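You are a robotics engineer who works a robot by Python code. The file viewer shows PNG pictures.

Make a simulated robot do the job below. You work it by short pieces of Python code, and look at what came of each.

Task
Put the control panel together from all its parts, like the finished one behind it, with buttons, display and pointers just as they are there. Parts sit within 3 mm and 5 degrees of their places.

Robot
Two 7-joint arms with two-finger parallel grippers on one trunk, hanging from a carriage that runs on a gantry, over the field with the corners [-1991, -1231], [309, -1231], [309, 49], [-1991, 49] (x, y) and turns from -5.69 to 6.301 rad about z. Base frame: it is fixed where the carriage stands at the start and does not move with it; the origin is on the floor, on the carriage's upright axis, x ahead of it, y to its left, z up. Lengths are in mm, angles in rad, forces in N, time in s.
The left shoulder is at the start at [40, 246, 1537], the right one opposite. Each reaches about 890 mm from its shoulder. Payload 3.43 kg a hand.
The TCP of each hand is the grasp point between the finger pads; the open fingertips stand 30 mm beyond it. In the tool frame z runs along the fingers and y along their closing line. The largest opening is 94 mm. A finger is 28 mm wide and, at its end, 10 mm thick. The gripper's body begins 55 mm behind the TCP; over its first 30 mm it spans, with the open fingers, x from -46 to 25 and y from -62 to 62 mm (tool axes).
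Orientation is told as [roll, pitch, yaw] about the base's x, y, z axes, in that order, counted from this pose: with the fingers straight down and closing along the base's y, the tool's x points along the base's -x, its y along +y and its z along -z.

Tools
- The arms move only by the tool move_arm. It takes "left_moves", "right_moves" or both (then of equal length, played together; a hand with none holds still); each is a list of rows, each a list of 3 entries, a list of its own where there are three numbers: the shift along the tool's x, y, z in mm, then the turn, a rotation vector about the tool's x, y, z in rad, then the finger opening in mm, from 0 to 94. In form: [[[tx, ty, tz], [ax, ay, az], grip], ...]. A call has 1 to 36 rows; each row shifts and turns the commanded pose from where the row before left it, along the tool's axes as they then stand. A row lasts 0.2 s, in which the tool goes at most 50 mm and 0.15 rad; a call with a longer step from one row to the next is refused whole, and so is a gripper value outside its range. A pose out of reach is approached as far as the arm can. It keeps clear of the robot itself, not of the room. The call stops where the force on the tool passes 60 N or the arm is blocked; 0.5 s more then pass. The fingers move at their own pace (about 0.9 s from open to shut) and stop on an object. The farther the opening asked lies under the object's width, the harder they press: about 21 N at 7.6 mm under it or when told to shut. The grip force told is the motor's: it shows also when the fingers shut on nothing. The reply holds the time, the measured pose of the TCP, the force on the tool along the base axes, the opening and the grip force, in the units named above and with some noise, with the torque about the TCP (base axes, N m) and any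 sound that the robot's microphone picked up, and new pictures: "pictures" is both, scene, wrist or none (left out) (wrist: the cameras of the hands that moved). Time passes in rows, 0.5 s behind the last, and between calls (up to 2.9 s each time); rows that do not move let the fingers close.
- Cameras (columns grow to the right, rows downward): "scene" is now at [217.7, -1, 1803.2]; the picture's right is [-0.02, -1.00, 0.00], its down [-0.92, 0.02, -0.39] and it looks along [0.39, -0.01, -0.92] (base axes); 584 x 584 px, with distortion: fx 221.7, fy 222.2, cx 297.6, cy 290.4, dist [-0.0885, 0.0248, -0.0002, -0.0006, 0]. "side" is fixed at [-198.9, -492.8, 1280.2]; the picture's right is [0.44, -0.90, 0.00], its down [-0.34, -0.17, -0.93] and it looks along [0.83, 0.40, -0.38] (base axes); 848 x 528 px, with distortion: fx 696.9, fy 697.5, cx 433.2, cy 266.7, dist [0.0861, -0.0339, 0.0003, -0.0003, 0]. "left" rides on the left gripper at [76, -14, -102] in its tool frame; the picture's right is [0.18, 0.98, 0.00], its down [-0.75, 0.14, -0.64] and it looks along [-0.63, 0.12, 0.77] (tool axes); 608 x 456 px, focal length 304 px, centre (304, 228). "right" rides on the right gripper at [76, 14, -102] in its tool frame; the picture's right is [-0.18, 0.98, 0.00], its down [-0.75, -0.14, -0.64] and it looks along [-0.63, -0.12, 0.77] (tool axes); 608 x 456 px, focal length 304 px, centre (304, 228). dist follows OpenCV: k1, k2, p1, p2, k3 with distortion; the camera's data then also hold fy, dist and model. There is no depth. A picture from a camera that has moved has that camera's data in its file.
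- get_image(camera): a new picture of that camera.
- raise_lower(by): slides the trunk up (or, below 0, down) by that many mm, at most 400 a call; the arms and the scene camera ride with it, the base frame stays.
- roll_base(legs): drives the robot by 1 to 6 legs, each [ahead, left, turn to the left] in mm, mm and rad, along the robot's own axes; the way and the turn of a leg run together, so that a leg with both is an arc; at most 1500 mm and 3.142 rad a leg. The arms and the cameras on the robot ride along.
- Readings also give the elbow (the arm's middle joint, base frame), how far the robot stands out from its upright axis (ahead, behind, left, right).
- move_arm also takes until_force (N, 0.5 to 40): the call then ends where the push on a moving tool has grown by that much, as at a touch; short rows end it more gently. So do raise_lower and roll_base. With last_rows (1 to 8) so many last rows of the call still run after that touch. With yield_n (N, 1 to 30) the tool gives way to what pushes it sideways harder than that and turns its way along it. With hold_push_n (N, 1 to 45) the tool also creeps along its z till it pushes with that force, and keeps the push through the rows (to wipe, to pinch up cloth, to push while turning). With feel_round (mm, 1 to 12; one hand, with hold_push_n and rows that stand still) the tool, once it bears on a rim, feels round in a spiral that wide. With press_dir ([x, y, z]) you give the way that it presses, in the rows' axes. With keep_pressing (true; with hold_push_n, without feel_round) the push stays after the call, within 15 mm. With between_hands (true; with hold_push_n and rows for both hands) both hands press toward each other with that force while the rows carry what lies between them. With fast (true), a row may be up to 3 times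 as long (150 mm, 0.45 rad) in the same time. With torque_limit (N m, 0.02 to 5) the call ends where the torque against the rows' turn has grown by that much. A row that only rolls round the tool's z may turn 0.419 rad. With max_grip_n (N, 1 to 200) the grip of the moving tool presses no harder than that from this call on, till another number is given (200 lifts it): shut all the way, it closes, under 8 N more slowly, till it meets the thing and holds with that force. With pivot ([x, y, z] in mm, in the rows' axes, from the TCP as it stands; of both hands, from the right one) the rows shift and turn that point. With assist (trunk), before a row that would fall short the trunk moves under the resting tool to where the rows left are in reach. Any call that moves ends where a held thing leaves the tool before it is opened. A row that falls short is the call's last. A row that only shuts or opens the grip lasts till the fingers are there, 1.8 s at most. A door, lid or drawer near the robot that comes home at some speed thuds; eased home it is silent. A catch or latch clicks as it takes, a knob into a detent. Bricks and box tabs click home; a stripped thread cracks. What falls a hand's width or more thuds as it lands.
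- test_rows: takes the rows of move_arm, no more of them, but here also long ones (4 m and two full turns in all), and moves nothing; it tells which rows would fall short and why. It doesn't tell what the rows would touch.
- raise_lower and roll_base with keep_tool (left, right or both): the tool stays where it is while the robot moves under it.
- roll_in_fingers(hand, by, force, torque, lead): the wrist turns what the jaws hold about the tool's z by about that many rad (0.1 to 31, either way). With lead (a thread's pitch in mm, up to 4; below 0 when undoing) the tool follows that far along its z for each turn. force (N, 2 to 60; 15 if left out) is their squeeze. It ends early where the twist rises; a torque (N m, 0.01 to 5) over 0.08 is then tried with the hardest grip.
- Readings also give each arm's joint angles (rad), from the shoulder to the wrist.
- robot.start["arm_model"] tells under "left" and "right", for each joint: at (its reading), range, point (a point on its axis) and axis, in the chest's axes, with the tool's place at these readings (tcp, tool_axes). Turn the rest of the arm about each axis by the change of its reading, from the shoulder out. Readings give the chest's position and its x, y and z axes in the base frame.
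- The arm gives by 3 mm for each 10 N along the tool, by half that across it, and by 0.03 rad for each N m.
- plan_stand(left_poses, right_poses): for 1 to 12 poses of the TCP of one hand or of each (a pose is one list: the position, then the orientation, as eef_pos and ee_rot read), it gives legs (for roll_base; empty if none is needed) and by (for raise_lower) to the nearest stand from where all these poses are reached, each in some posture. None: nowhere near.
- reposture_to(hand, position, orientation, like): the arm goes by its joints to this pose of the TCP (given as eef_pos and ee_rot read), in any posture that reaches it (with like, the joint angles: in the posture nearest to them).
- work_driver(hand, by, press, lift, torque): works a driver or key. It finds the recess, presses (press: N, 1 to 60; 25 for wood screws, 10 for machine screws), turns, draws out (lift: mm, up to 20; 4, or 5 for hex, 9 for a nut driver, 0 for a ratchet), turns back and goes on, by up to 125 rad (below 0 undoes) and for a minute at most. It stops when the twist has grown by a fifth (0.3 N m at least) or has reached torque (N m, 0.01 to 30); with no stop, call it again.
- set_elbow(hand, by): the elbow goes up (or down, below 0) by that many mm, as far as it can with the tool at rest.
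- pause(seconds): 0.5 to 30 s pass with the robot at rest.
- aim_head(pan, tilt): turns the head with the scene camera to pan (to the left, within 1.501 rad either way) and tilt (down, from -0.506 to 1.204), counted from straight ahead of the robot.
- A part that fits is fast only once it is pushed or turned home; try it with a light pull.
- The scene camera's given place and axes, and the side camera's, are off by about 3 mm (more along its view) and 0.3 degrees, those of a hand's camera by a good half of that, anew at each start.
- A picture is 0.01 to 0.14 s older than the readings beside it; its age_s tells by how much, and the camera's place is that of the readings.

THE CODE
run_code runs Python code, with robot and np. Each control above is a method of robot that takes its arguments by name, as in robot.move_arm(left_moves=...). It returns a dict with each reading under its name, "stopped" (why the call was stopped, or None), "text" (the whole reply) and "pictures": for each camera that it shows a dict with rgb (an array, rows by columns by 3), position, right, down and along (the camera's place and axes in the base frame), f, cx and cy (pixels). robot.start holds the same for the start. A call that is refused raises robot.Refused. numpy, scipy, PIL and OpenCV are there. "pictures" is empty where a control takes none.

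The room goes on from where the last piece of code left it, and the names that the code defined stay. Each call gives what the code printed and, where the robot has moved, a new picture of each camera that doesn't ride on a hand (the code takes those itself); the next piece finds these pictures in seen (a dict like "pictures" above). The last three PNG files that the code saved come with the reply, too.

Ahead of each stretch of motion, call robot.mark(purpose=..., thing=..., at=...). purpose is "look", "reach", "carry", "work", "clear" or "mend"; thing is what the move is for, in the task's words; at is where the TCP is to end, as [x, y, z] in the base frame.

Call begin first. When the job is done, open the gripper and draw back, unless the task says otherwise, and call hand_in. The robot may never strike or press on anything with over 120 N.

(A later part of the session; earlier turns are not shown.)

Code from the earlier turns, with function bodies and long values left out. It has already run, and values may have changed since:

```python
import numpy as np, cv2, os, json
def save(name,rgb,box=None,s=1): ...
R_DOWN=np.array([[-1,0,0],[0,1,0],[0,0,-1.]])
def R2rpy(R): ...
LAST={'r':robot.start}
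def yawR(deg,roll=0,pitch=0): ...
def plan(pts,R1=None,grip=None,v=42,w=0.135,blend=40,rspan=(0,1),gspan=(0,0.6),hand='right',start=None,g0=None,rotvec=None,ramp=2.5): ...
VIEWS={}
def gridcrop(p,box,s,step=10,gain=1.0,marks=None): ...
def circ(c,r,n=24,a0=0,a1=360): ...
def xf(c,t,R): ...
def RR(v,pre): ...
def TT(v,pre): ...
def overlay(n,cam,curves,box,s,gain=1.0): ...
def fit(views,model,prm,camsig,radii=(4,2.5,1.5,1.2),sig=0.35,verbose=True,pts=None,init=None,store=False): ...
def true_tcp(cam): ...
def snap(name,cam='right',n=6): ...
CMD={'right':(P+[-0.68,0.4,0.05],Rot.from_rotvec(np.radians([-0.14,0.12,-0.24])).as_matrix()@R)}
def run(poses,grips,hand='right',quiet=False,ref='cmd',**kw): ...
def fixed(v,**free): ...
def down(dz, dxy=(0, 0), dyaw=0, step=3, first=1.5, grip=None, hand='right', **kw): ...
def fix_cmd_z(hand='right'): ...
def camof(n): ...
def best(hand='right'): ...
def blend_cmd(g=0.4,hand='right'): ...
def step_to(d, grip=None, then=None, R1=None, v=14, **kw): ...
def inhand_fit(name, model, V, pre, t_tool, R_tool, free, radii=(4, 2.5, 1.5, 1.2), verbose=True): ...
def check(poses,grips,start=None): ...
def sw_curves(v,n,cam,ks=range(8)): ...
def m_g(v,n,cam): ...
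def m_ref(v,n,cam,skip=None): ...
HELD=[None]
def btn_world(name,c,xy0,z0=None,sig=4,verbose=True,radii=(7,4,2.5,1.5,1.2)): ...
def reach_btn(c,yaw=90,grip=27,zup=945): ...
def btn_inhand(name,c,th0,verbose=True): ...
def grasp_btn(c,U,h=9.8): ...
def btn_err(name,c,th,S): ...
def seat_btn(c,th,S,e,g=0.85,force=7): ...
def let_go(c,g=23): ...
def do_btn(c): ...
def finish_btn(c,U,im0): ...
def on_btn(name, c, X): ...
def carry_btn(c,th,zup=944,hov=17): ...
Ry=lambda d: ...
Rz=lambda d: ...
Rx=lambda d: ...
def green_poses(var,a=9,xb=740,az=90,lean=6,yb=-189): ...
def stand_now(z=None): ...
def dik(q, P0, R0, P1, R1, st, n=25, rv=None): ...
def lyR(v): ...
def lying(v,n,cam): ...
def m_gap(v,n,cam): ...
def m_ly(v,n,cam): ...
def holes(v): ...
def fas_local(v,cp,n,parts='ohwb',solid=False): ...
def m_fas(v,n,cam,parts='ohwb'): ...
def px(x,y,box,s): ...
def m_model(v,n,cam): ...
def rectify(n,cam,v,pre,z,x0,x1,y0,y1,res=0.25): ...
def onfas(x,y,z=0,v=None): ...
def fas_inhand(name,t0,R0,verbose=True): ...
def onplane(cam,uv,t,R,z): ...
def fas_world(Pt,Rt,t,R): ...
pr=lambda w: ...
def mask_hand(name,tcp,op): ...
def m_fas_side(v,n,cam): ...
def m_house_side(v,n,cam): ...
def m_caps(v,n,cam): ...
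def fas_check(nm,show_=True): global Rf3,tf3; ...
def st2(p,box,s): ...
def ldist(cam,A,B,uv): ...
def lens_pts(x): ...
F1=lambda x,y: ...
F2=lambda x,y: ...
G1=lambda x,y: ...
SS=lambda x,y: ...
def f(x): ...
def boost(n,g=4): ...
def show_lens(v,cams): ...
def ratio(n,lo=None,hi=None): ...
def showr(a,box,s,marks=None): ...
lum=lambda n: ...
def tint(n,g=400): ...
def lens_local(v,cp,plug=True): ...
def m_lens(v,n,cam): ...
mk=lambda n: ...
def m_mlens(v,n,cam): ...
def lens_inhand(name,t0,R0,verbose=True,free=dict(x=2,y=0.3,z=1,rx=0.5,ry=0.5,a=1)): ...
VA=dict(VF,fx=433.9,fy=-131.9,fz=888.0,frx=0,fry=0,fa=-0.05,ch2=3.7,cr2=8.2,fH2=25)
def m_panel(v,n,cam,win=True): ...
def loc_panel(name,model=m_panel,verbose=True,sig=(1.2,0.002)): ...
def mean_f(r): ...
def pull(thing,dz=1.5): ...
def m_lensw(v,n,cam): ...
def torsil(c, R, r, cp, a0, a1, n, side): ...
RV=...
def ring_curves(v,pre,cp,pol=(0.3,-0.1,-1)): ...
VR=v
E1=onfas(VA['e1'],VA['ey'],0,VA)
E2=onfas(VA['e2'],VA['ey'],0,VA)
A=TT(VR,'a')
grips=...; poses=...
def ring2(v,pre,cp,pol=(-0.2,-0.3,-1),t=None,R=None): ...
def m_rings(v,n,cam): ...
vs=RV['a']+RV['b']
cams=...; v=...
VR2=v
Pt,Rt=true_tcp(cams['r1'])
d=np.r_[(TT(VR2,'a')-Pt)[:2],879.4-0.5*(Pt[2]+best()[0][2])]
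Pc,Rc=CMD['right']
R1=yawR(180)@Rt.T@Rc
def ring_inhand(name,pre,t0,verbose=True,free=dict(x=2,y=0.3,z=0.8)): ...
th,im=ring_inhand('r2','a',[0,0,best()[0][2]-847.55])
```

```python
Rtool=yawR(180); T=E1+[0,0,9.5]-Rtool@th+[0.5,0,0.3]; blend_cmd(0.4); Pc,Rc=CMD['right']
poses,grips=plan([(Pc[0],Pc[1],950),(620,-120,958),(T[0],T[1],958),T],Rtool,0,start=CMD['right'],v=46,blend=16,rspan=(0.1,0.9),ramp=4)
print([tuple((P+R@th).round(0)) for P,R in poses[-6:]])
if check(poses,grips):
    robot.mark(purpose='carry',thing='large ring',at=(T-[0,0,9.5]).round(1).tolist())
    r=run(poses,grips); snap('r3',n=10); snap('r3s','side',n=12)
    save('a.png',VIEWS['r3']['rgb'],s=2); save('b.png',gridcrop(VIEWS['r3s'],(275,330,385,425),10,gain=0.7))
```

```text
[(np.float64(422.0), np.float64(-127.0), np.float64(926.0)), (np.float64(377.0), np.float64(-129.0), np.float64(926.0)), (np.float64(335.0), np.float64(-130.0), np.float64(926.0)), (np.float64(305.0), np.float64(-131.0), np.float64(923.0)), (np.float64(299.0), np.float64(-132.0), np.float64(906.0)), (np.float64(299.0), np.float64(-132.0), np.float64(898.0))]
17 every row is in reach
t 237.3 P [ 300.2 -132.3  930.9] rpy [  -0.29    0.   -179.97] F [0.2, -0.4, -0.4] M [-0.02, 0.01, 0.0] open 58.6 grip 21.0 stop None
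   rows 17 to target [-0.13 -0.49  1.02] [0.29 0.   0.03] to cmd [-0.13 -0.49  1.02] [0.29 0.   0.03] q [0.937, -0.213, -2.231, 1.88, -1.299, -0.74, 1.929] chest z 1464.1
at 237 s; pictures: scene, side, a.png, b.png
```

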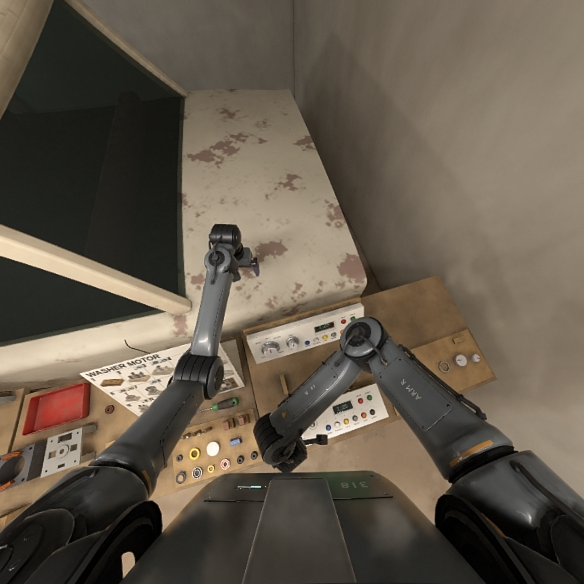

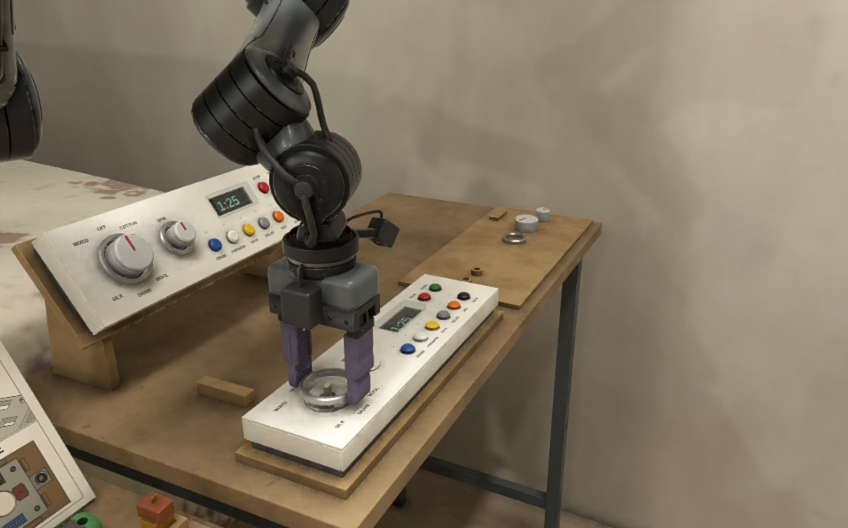

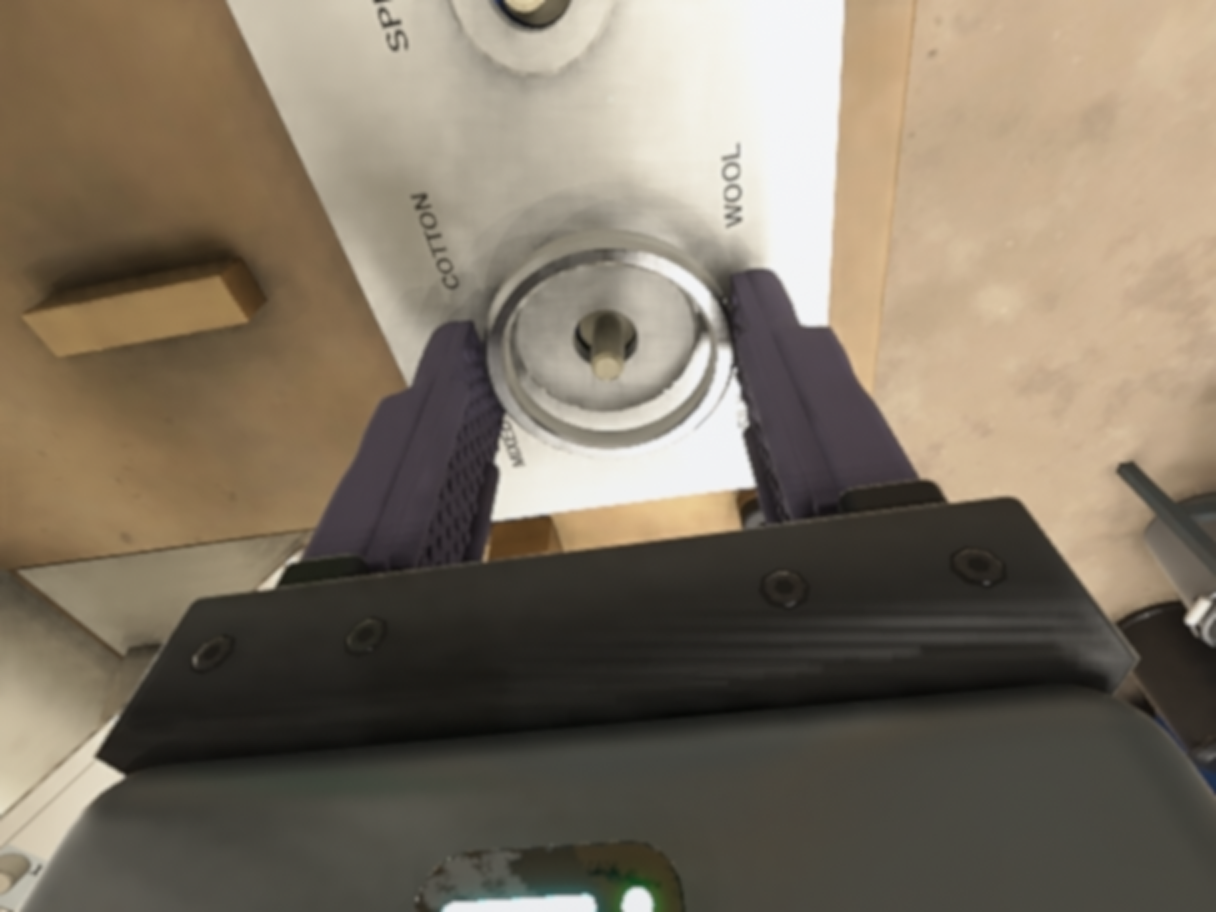

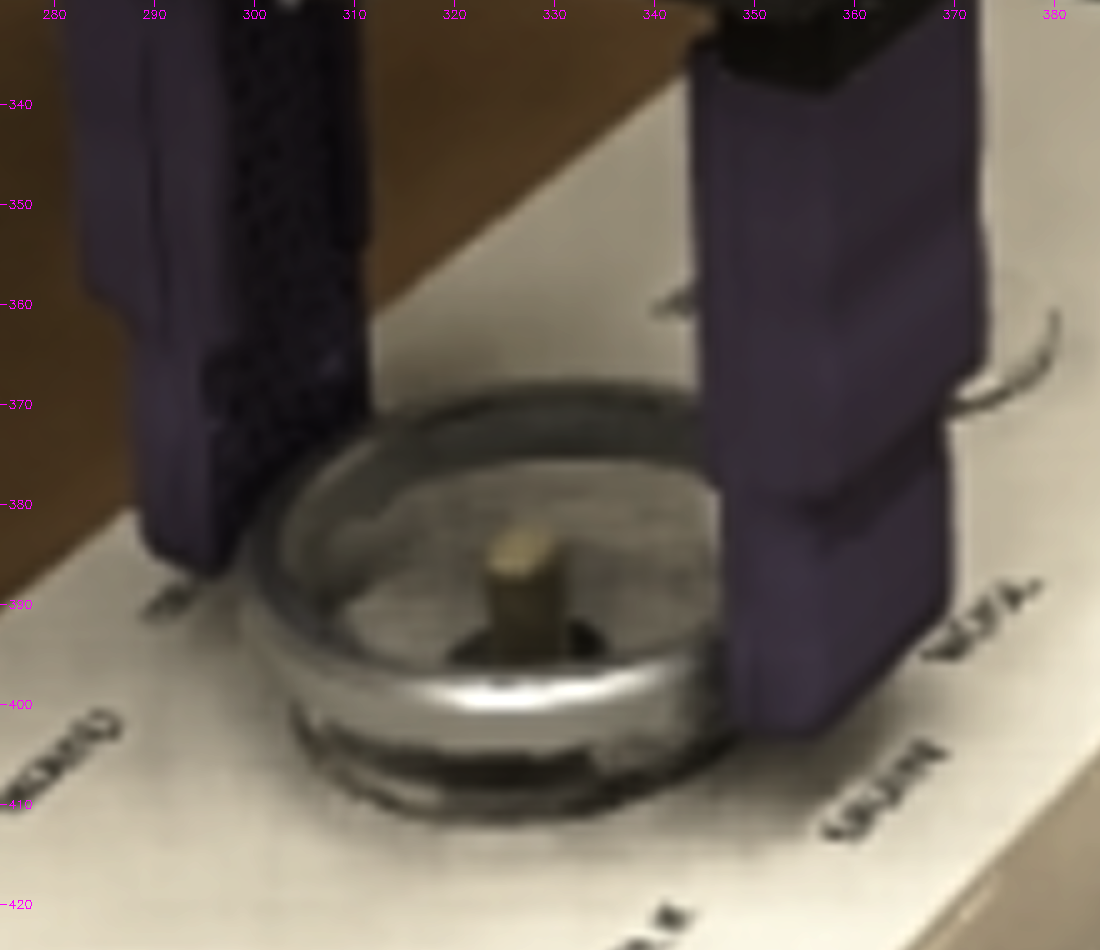

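```python
print(LAST['r']['right_elbow'])
def m_left(v,n,cam,bosses=('e1','e2')):
    o=m_panel(v,n,cam,win=False); t,R=TT(v,'f'),RR(v,'f'); cp=R.T@(cam['position']-t)
    for e in bosses:
        a=np.degrees(np.arctan2(cp[1]-v['ey'],cp[0]-v[e]))
        if abs(cp[0]-v[e])>30: o.append((xf(circ((v[e],v['ey'],v['bz_']),v['br_'],14,a-100,a+100),t,R),1))
        else: o.append((xf(circ((v[e],v['ey'],v['bz_']),v['br_'],20),t,R),1))
    return o
Pt,Rt=loc_panel('r3',m_left); e=Pt+Rt@th-E1; print(e,np.degrees(R2rpy(Rt)),best()[0]+Rt@th-E1)
V=dict(VR2,uro=VR2['aro'],uri=VR2['ari']); X=Pt+Rt@th; V.update(ux=X[0],uy=X[1],uz=X[2])
cam=camof('r3'); cs=m_left(VA,'r3',cam)+ring2(V,'u',cam['position'])
cs2=[(circ(E1+[0,0,3.3],22.8,40),0)]
save('a.png',np.hstack([gridcrop(VIEWS['r3'],(225,90,385,270),5,gain=0.8),overlay('r3',cam,cs+cs2,(225,90,385,270),5,0.8)]))
cam=camof('r3s'); save('b.png',overlay('r3s',cam,[(circ(X,29.7,40),0),(circ(X+[0,0,6.9],24.5,40),0),(circ(E1,24,40),0)],(275,330,385,425),10,0.9))
```

```text
[525.2, 37.7, 1255.8]

   r3 66 med|r| 0.15 [ 0.37 -0.74 -0.43 -0.55 -2.39  0.  ]
[ 1.06 -1.15 10.2 ] [  -0.25    0.14 -179.97] [ 1.07  0.04 10.55]
at 237 s; pictures: a.png, b.png
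```

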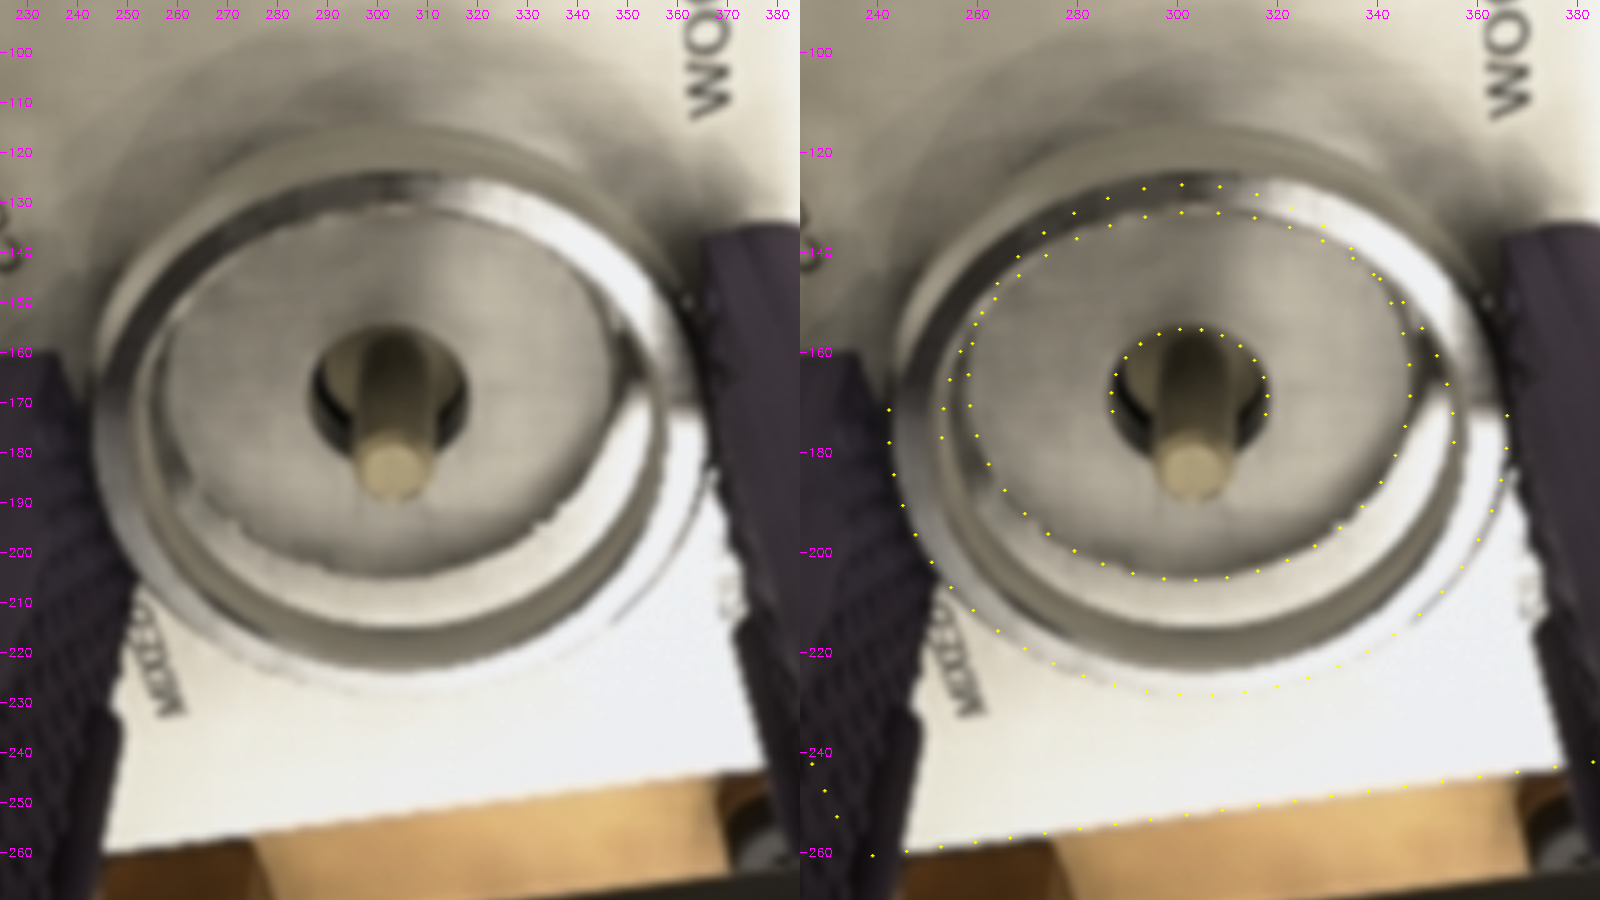

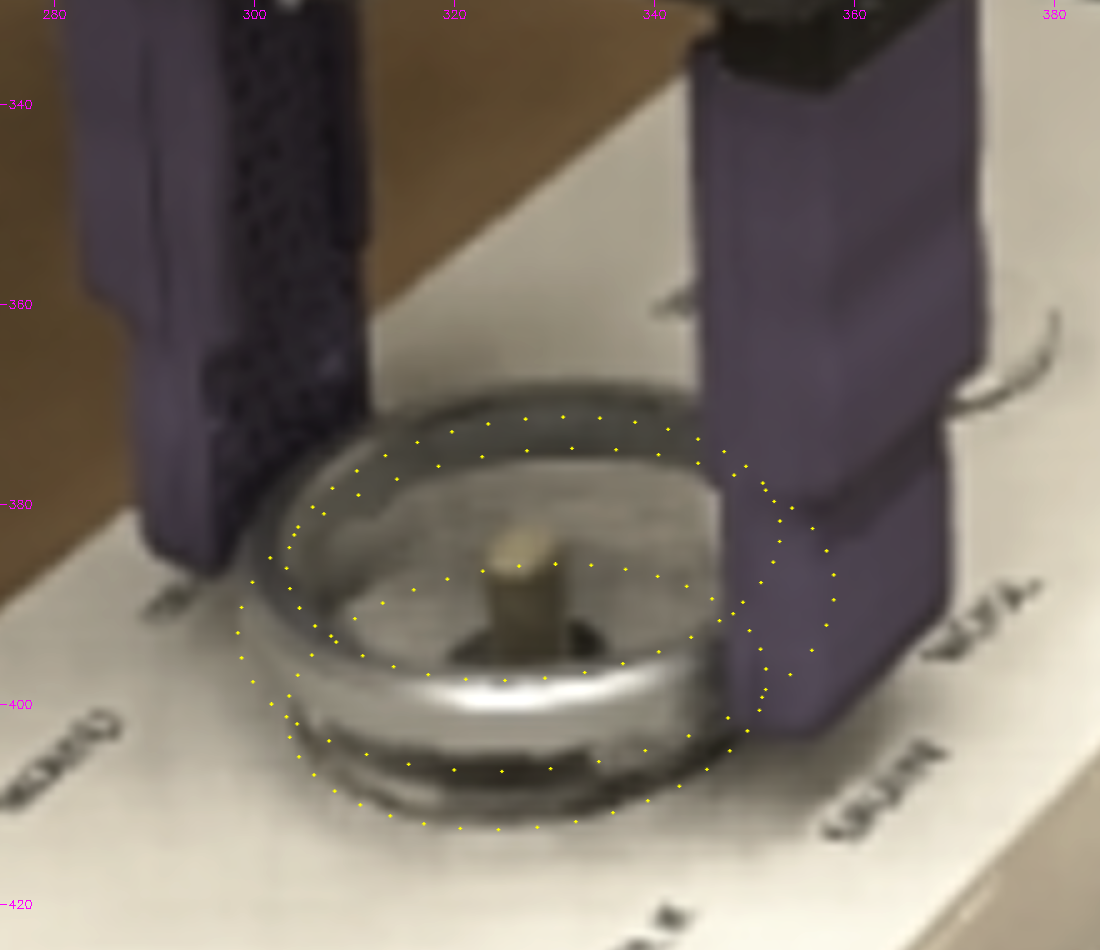

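```python
def seat_release(dz,dxy,g_open,force=9,step=2.0,first=1.2,dR=None):
    P,R=CMD['right']; R1=R if dR is None else dR@R
    n=max(1,int(np.ceil((dz-first)/step))); zs=np.r_[first,first+(dz-first)*np.arange(1,n+1)/n]
    poses=[(P+[dxy[0],dxy[1],-z],R1) for z in zs]; poses.append(poses[-1])
    r=run(poses,[0]*(len(poses)-1)+[g_open],until_force=force,last_rows=1)
    if r['stopped']: fix_cmd_z()
    return r
r=seat_release(14.0,(-1.0,0.95),66); HELD[0]=None
print(r['text'][-330:])
snap('r4',n=10); snap('r4s','side',n=12)
Pt,Rt=loc_panel('r4',m_left); print(Pt+Rt@th-E1)
save('a.png',gridcrop(VIEWS['r4'],(225,90,385,270),5,gain=0.8)); save('b.png',gridcrop(VIEWS['r4s'],(275,330,385,425),10,gain=0.7))
```

```text
t 239.5 P [ 299.  -130.7  920.5] rpy [  -0.17   -0.11 -179.85] F [0.2, -0.1, 0.0] M [0.03, -0.01, -0.03] open 65.8 grip 0.0 stop stopped in row 9 (right hand): the force on the tool changed by as much as was asked; the commanded pose now lies on the row's line, as far along as the tool got
   >> stopped in row 9 (right hand): the force on the tool changed by as much as was asked; the commanded pose now lies on the row's line, as far along as the tool got
   rows 9 to target [-0.33  0.16  4.62] [0.17 0.11 0.15] to cmd [-0.33  0.16  4.62] [0.17 0.11 0.15] q [0.923, -0.206, -2.243, 1.845, -1.257, -0.745, 1.876] chest z 1464.0
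94.0, 306.0, 314.0]
chest position: [304.2, -202.4, 1464.0]
chest axes: [[0.2684, 0.9633, 0.0], [-0.9633, 0.2684, 0.0], [0.0, 0.0, 1.0]]
head pan, tilt: [-0.017, 1.176]
stopped in row 9 (right hand): the force on the tool changed by as much as was asked; the commanded pose now lies on the row's line, as far along as the tool got

   r4 64 med|r| 0.22 [-0.29 -0.62 -0.83 -0.5  -3.28  0.09]
[-0.74  0.51 -0.67]
at 239 s; pictures: scene, side, a.png, b.png
```

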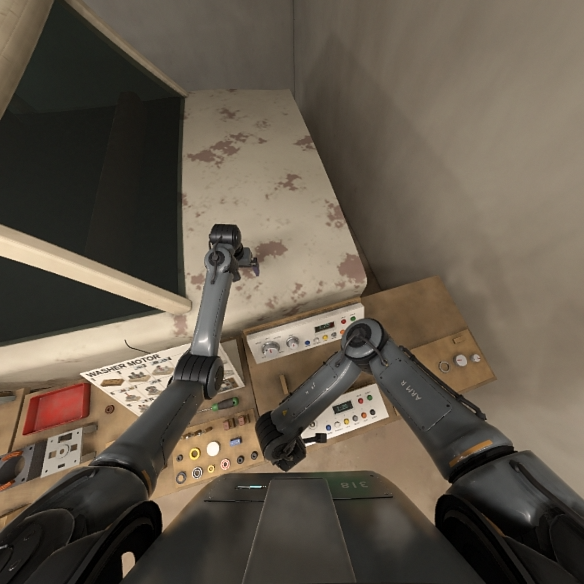

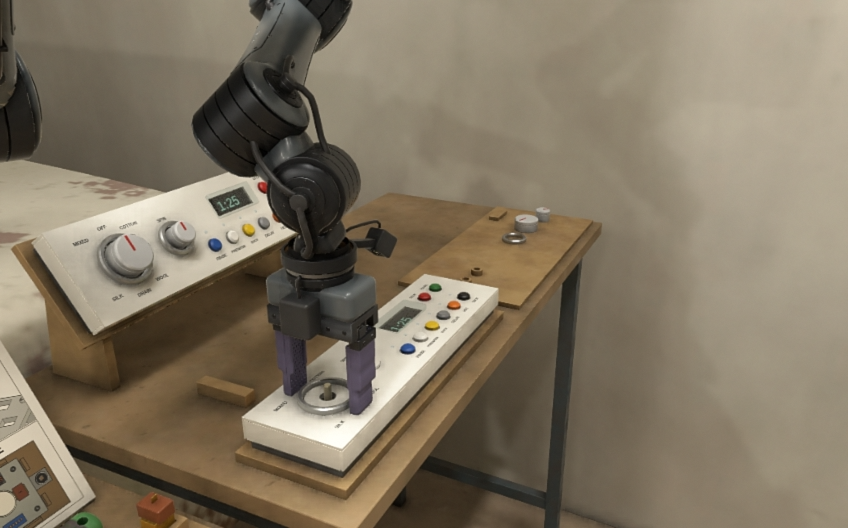

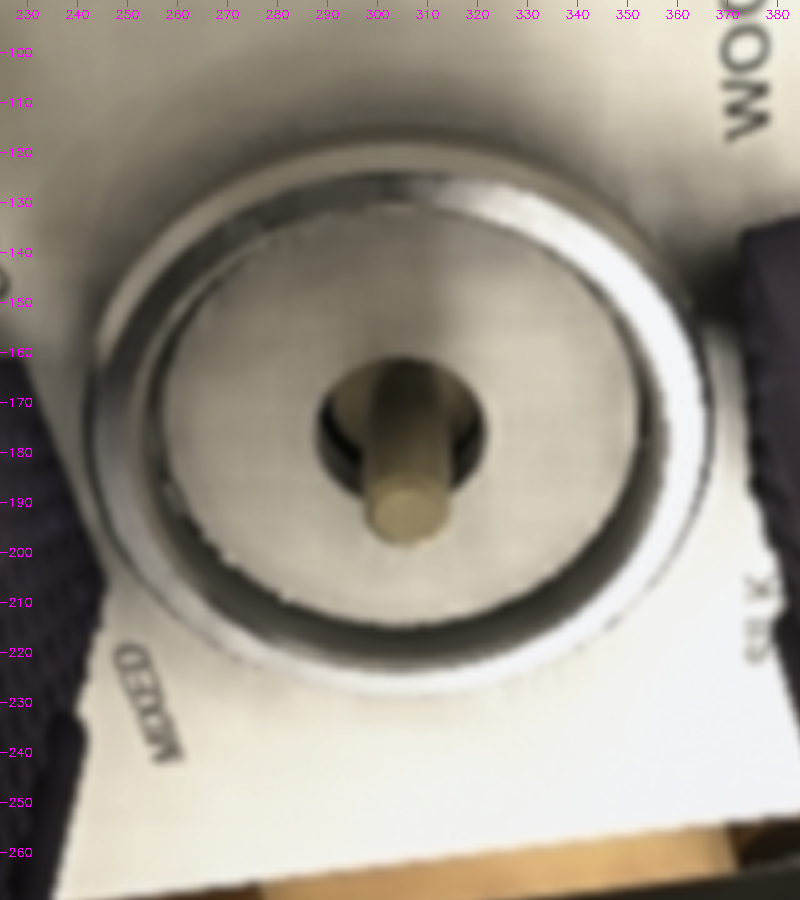

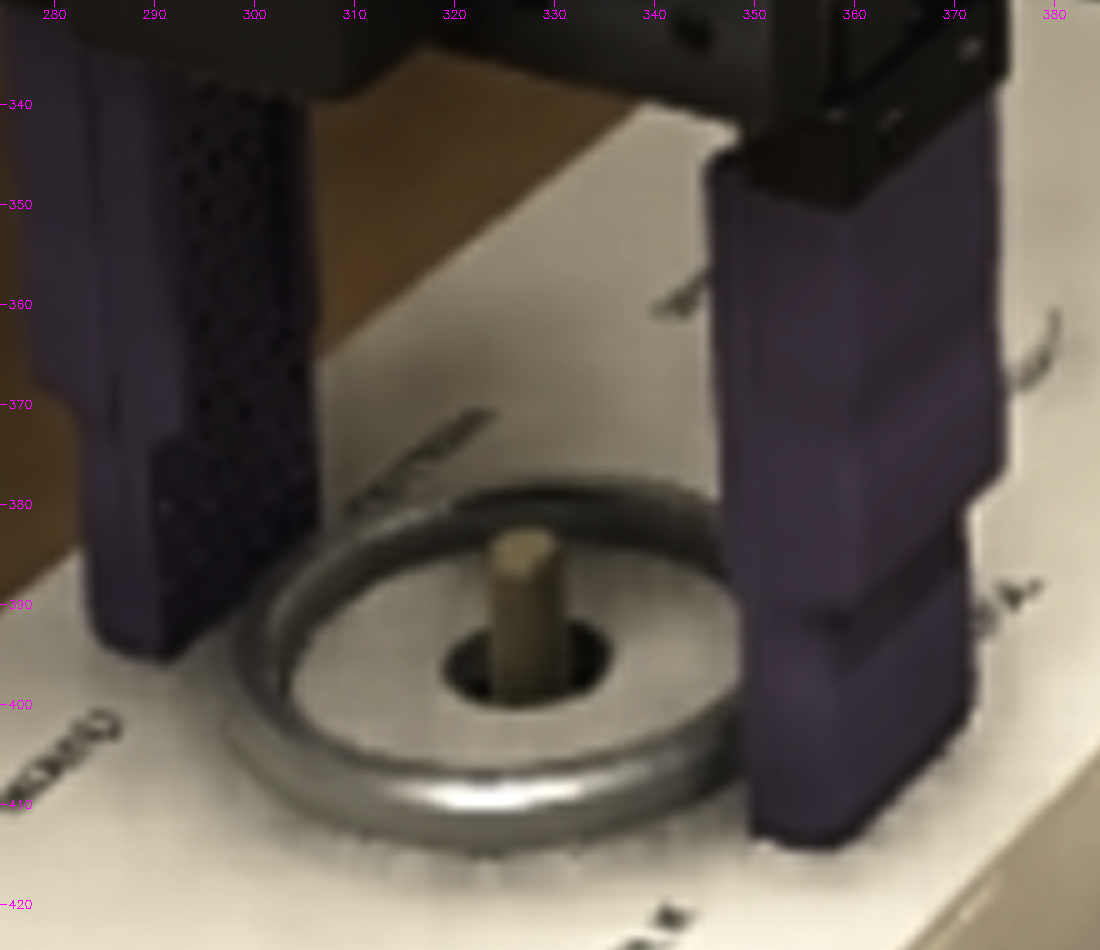

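```python
Pc,Rc=CMD['right']; d=E1-Pt; d[2]=0; d*=0.7
robot.mark(purpose='work',thing='large ring',at=[round(E1[0],1),round(E1[1],1),926])
r=run([(Pc+[0,0,5],Rc),(Pc+[0,0,9],Rc),(Pc+d+[0,0,9.5],Rc),(Pc+d+[0,0,9.5],Rc)],[66,66,45,45])
r=down(13,step=2,first=1.5,until_force=20)
if r['stopped']: fix_cmd_z()
snap('r5',n=8); Pt,Rt=loc_panel('r5',m_left); print(Pt)
save('a.png',gridcrop(VIEWS['r5'],(225,90,385,270),5,gain=0.8))
```

```text
t 241.0 P [ 299.5 -130.6  929.3] rpy [  -0.11   -0.11 -179.79] F [-0.4, 0.2, 0.0] M [-0.02, -0.01, 0.0] open 44.8 grip 0.1 stop None
   rows 4 to target [ 0.52  0.41 -0.7 ] [0.11 0.11 0.21] to cmd [ 0.52  0.41 -0.7 ] [0.11 0.11 0.21] q [0.934, -0.209, -2.227, 1.873, -1.292, -0.738, 1.911] chest z 1464.1
t 242.7 P [ 298.6 -130.3  926.1] rpy [   0.     -0.11 -179.85] F [-1.1, 0.0, 1.0] M [-0.05, 0.01, 0.0] open 44.8 grip 0.0 stop stopped in row 6 (right hand): the force on the tool changed by as much as was asked; the commanded pose now lies on the row's line, as far along as the tool got
   >> stopped in row 6 (right hand): the force on the tool changed by as much as was asked; the commanded pose now lies on the row's line, as far along as the tool got
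   rows 7 to target [-0.38  0.71  9.1 ] [-0.    0.11  0.15] to cmd [-0.38  0.71  9.1 ] [-0.    0.11  0.15] q [0.929, -0.208, -2.227, 1.864, -1.288, -0.74, 1.902] chest z 1463.9

   r5 62 med|r| 0.20 [-0.77 -0.87  1.26 -0.59 -2.    0.61]
[ 298.03 -131.28  927.2 ]
at 243 s; pictures: scene, side, a.png
```

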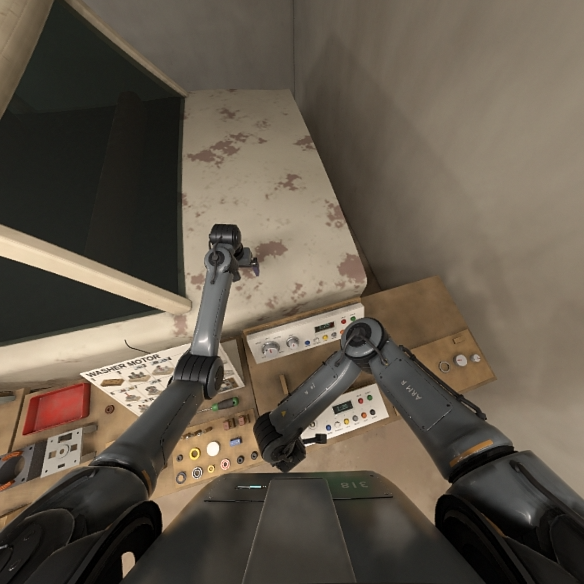

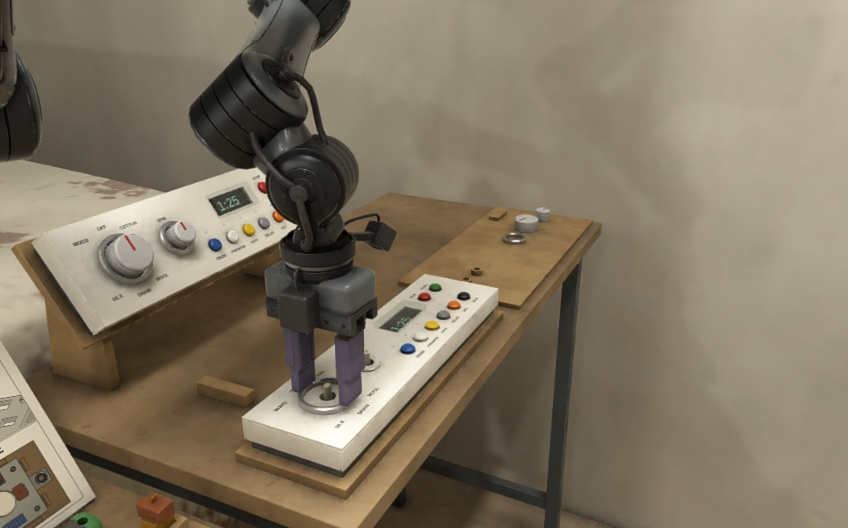

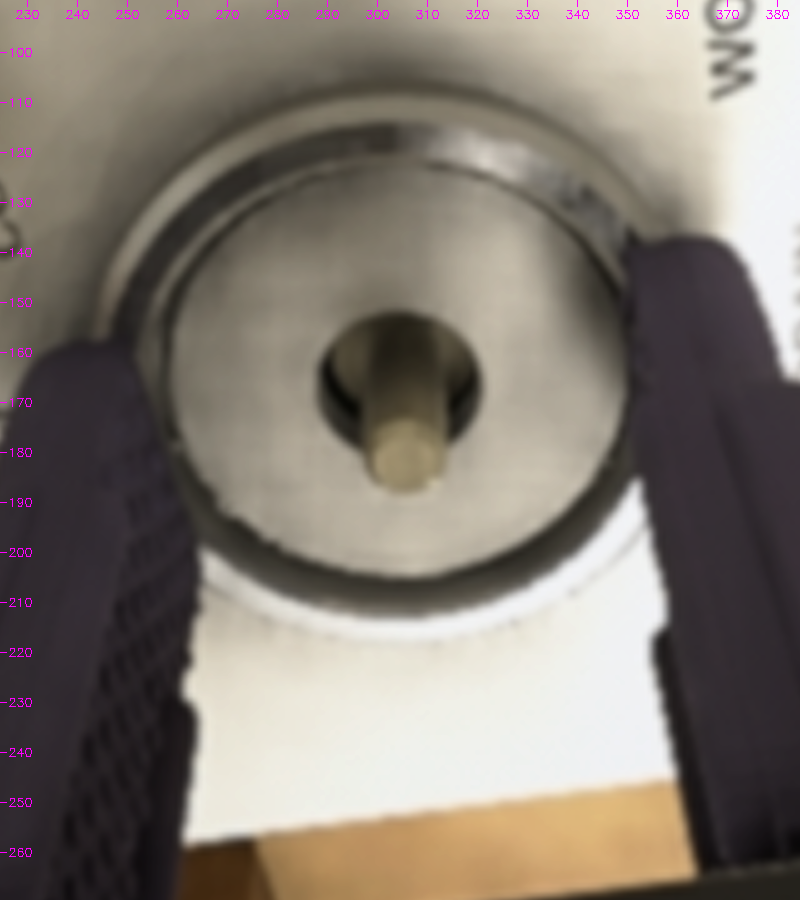

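```python
A=TT(VR2,'b'); blend_cmd(0.5); Pc,Rc=CMD['right']
poses,grips=plan([(Pc[0],Pc[1],955),(640,-120,952),(A[0],A[1],940),(A[0],A[1],903)],yawR(180),52,start=CMD['right'],v=47,blend=16,gspan=(0.1,1),rspan=(0.1,0.9),ramp=3.5)
print([tuple(P.round(0).tolist()) for P,R in poses[:5]])
if check(poses,grips):
    robot.mark(purpose='reach',thing='small ring',at=[round(A[0],1),round(A[1],1),879.5])
    r=run(poses,grips); snap('s1',n=10); snap('s1s','side',n=12)
    RV['b']=['s1','f1','green1','yellow1']; RV['a']=[]
    v,cams,ds=fit(RV['b'],m_rings,fixed(dict(VR2,bri=15.6),bx=2,by=2,bro=0.5,bri=0.5),{n:(0.8,0.002) for n in RV['b']},radii=(3,2,1.5,1.2)); VR2=v
    Pt,Rt=true_tcp(cams['s1']); print(TT(v,'b')-Pt,best()[0],Pt)
    save('a.png',np.hstack([gridcrop(VIEWS['s1'],(240,80,375,210),6,gain=1.2),overlay('s1',cams['s1'],m_rings(v,'s1',cams['s1']),(240,80,375,210),6,1.2)])); save('b.png',VIEWS['s1']['rgb'],s=2)
```

```text
[(299.0, -131.0, 935.0), (308.0, -130.0, 954.0), (343.0, -129.0, 955.0), (388.0, -128.0, 954.0), (434.0, -126.0, 954.0)]
18 every row is in reach
t 246.7 P [ 924.2 -108.9  901.8] rpy [  -0.11   -0.23 -179.97] F [-0.5, 0.4, -0.3] M [-0.05, -0.01, 0.0] open 51.5 grip 0.1 stop None
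   rows 18 to target [-0.39  0.39 -1.2 ] [0.11 0.23 0.03] to cmd [-0.39  0.39 -1.2 ] [0.11 0.23 0.03] q [1.03, 1.407, -2.042, 1.529, -0.562, -0.044, -0.155] chest z 1465.3
bx=924.62(0.48)  by=-108.02(0.47)  bro=20.73(0.09)  bri=16.80(0.09)
   s1 54 med|r| 0.24 [-0.03 -1.55  0.82 -1.39  0.64  0.72]
   f1 54 med|r| 0.14 [ 0.56 -0.55 -0.58  0.4  -0.88  0.65]
   green1 45 med|r| 0.14 [-0.63  0.38 -0.45 -0.41  1.44  1.09]
   yellow1 41 med|r| 0.41 [ 0.1   1.52  0.74  1.58  0.13 -1.18]
[  0.52   2.62 -55.1 ] [ 925.36 -108.88  902.11] [ 924.1  -110.65  902.65]
at 247 s; pictures: scene, side, a.png, b.png
```

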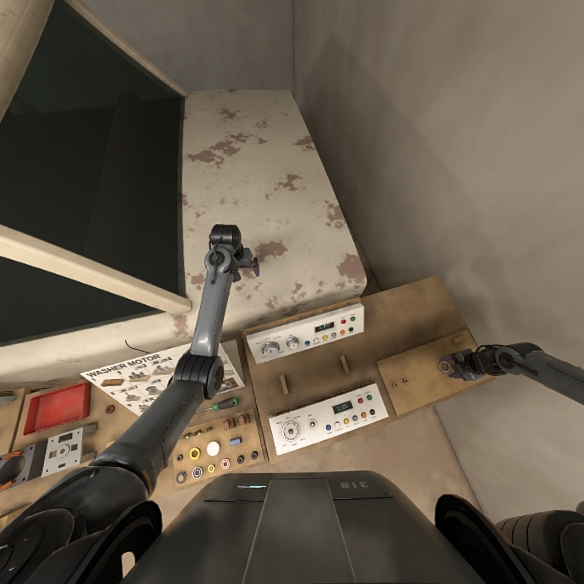

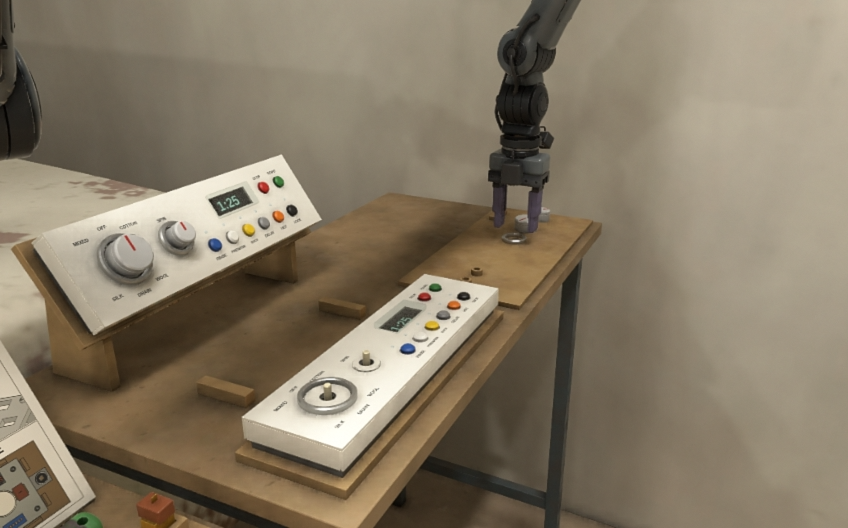

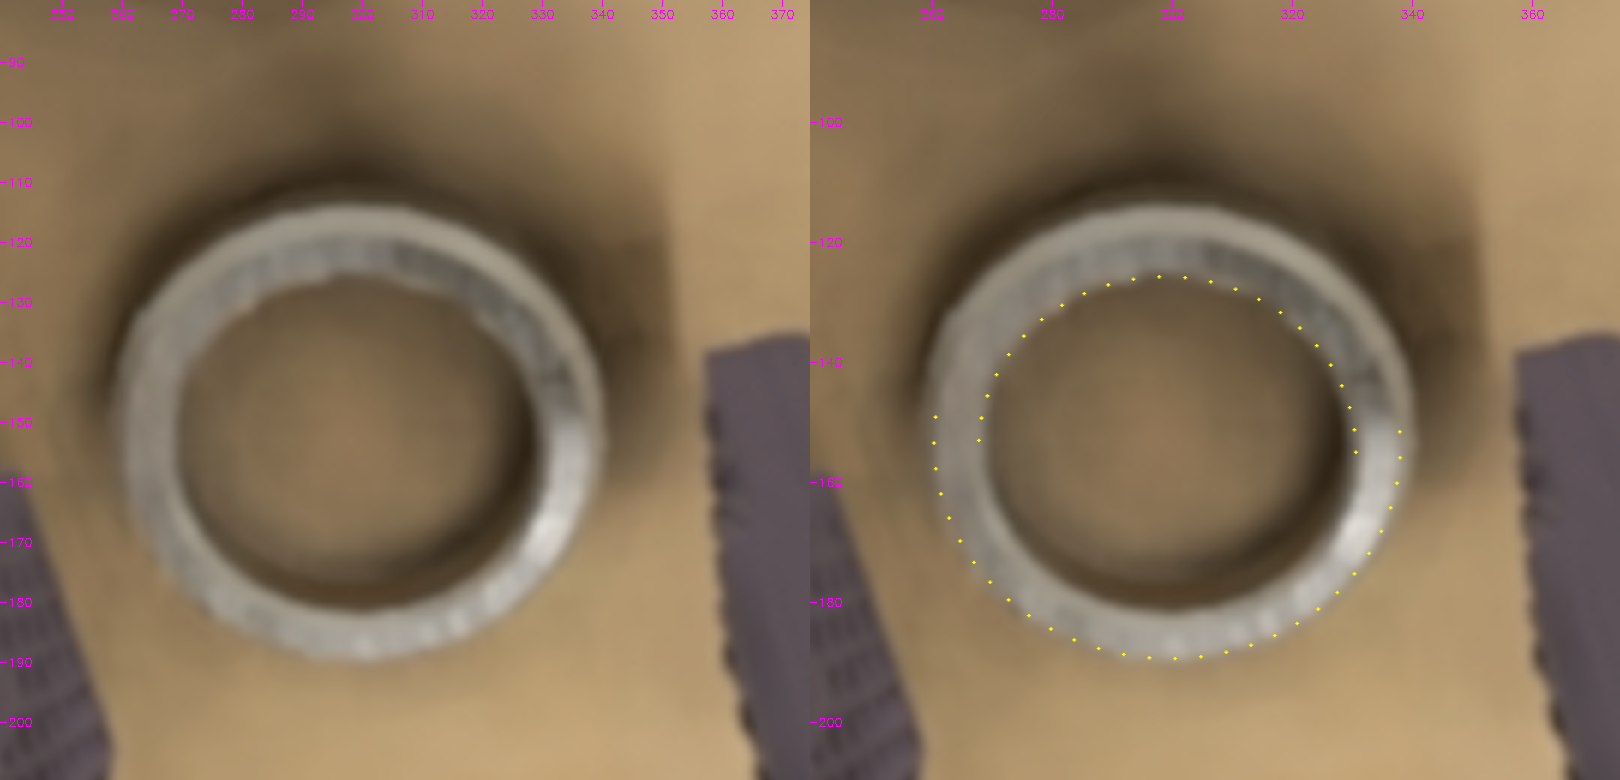

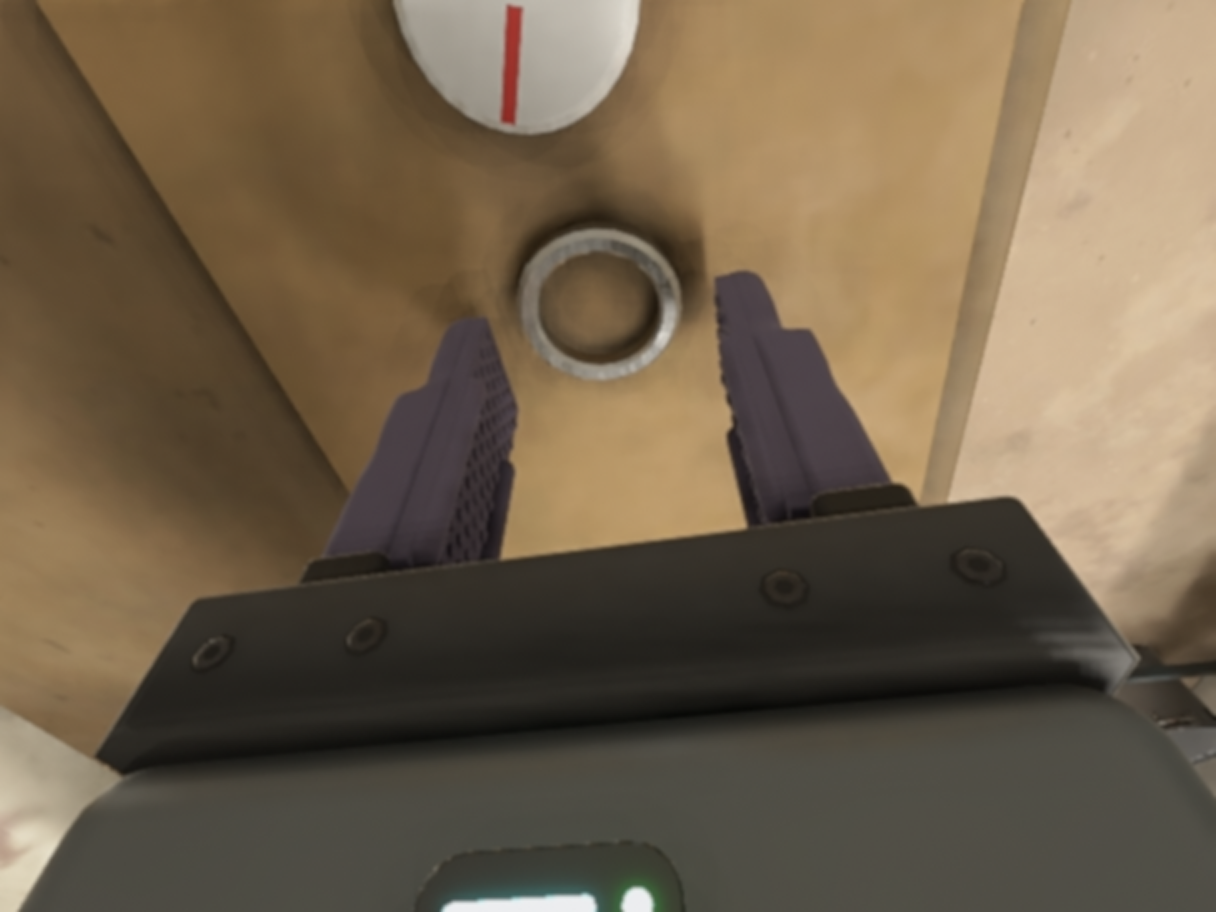

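```python
d=np.r_[(TT(VR2,'b')-Pt)[:2],879.6-0.5*(Pt[2]+best()[0][2])]; Pc,Rc=CMD['right']; R1=yawR(180)@Rt.T@Rc; print(d)
r=step_to(d,R1=R1,v=9,then=0); HELD[0]='ring b'
snap('s2',n=10)
th,im=ring_inhand('s2','b',[0,0,best()[0][2]+0.8-847.55]); print(th,best()[0])
save('c.png',np.hstack([gridcrop(VIEWS['s2'],(230,90,385,235),5,gain=1.2),im]))
if 40<r['right_opening']<44 and abs(th[0])<4:
    Rtool=yawR(180); T=E2+[0,0,9.5]-Rtool@th; blend_cmd(0.4); Pc,Rc=CMD['right']
    poses,grips=plan([(Pc[0],Pc[1],945),(640,-122,958),(T[0],T[1],958),T],Rtool,0,start=CMD['right'],v=46,blend=12,rspan=(0.1,0.9),ramp=5)
    print([tuple((P+R@th).round(0).tolist()) for P,R in poses[-6:]])
    if check(poses,grips):
        robot.mark(purpose='carry',thing='small ring',at=(T-[0,0,9.5]).round(1).tolist())
        r=run(poses,grips); snap('s3',n=10); snap('s3s','side',n=12)
        save('a.png',VIEWS['s3']['rgb'],s=2)
```

```text
[  0.52   2.62 -22.78]
t 248.8 P [ 924.8 -106.5  880.6] rpy [   0.11    0.17 -179.85] F [-0.7, -0.1, 0.7] M [-0.03, -0.02, 0.0] open 42.7 grip 20.8 stop None
   rows 5 to target [-0.31  0.17  0.38] [-0.08  0.09  0.22] to cmd [-0.31  0.17  0.38] [-0.08  0.09  0.22] q [0.983, 1.342, -2.051, 1.464, -0.511, -0.037, -0.136] chest z 1465.3
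ux=0.89(0.23)  uy=-0.24(0.09)  uz=-33.36(0.37)
   s2_t 44 med|r| 0.25 
[-0.89 -0.24 33.36] [ 925.49 -106.23  880.34]
[(470.0, -128.0, 925.0), (429.0, -130.0, 925.0), (396.0, -131.0, 925.0), (375.0, -132.0, 919.0), (374.0, -132.0, 904.0), (374.0, -132.0, 898.0)]
19 every row is in reach
t 253.1 P [ 374.  -132.4  931.4] rpy [  0.11  -0.17 179.91] F [-0.1, 0.8, -0.3] M [0.01, -0.01, -0.01] open 42.7 grip 20.2 stop None
   rows 19 to target [-0.53 -0.51  0.54] [-0.11  0.17 -0.09] to cmd [-0.53 -0.51  0.54] [-0.11  0.17 -0.09] q [0.995, 0.01, -2.264, 2.051, -1.225, -0.82, 1.831] chest z 1465.1
at 253 s; pictures: scene, side, c.png, a.png
```

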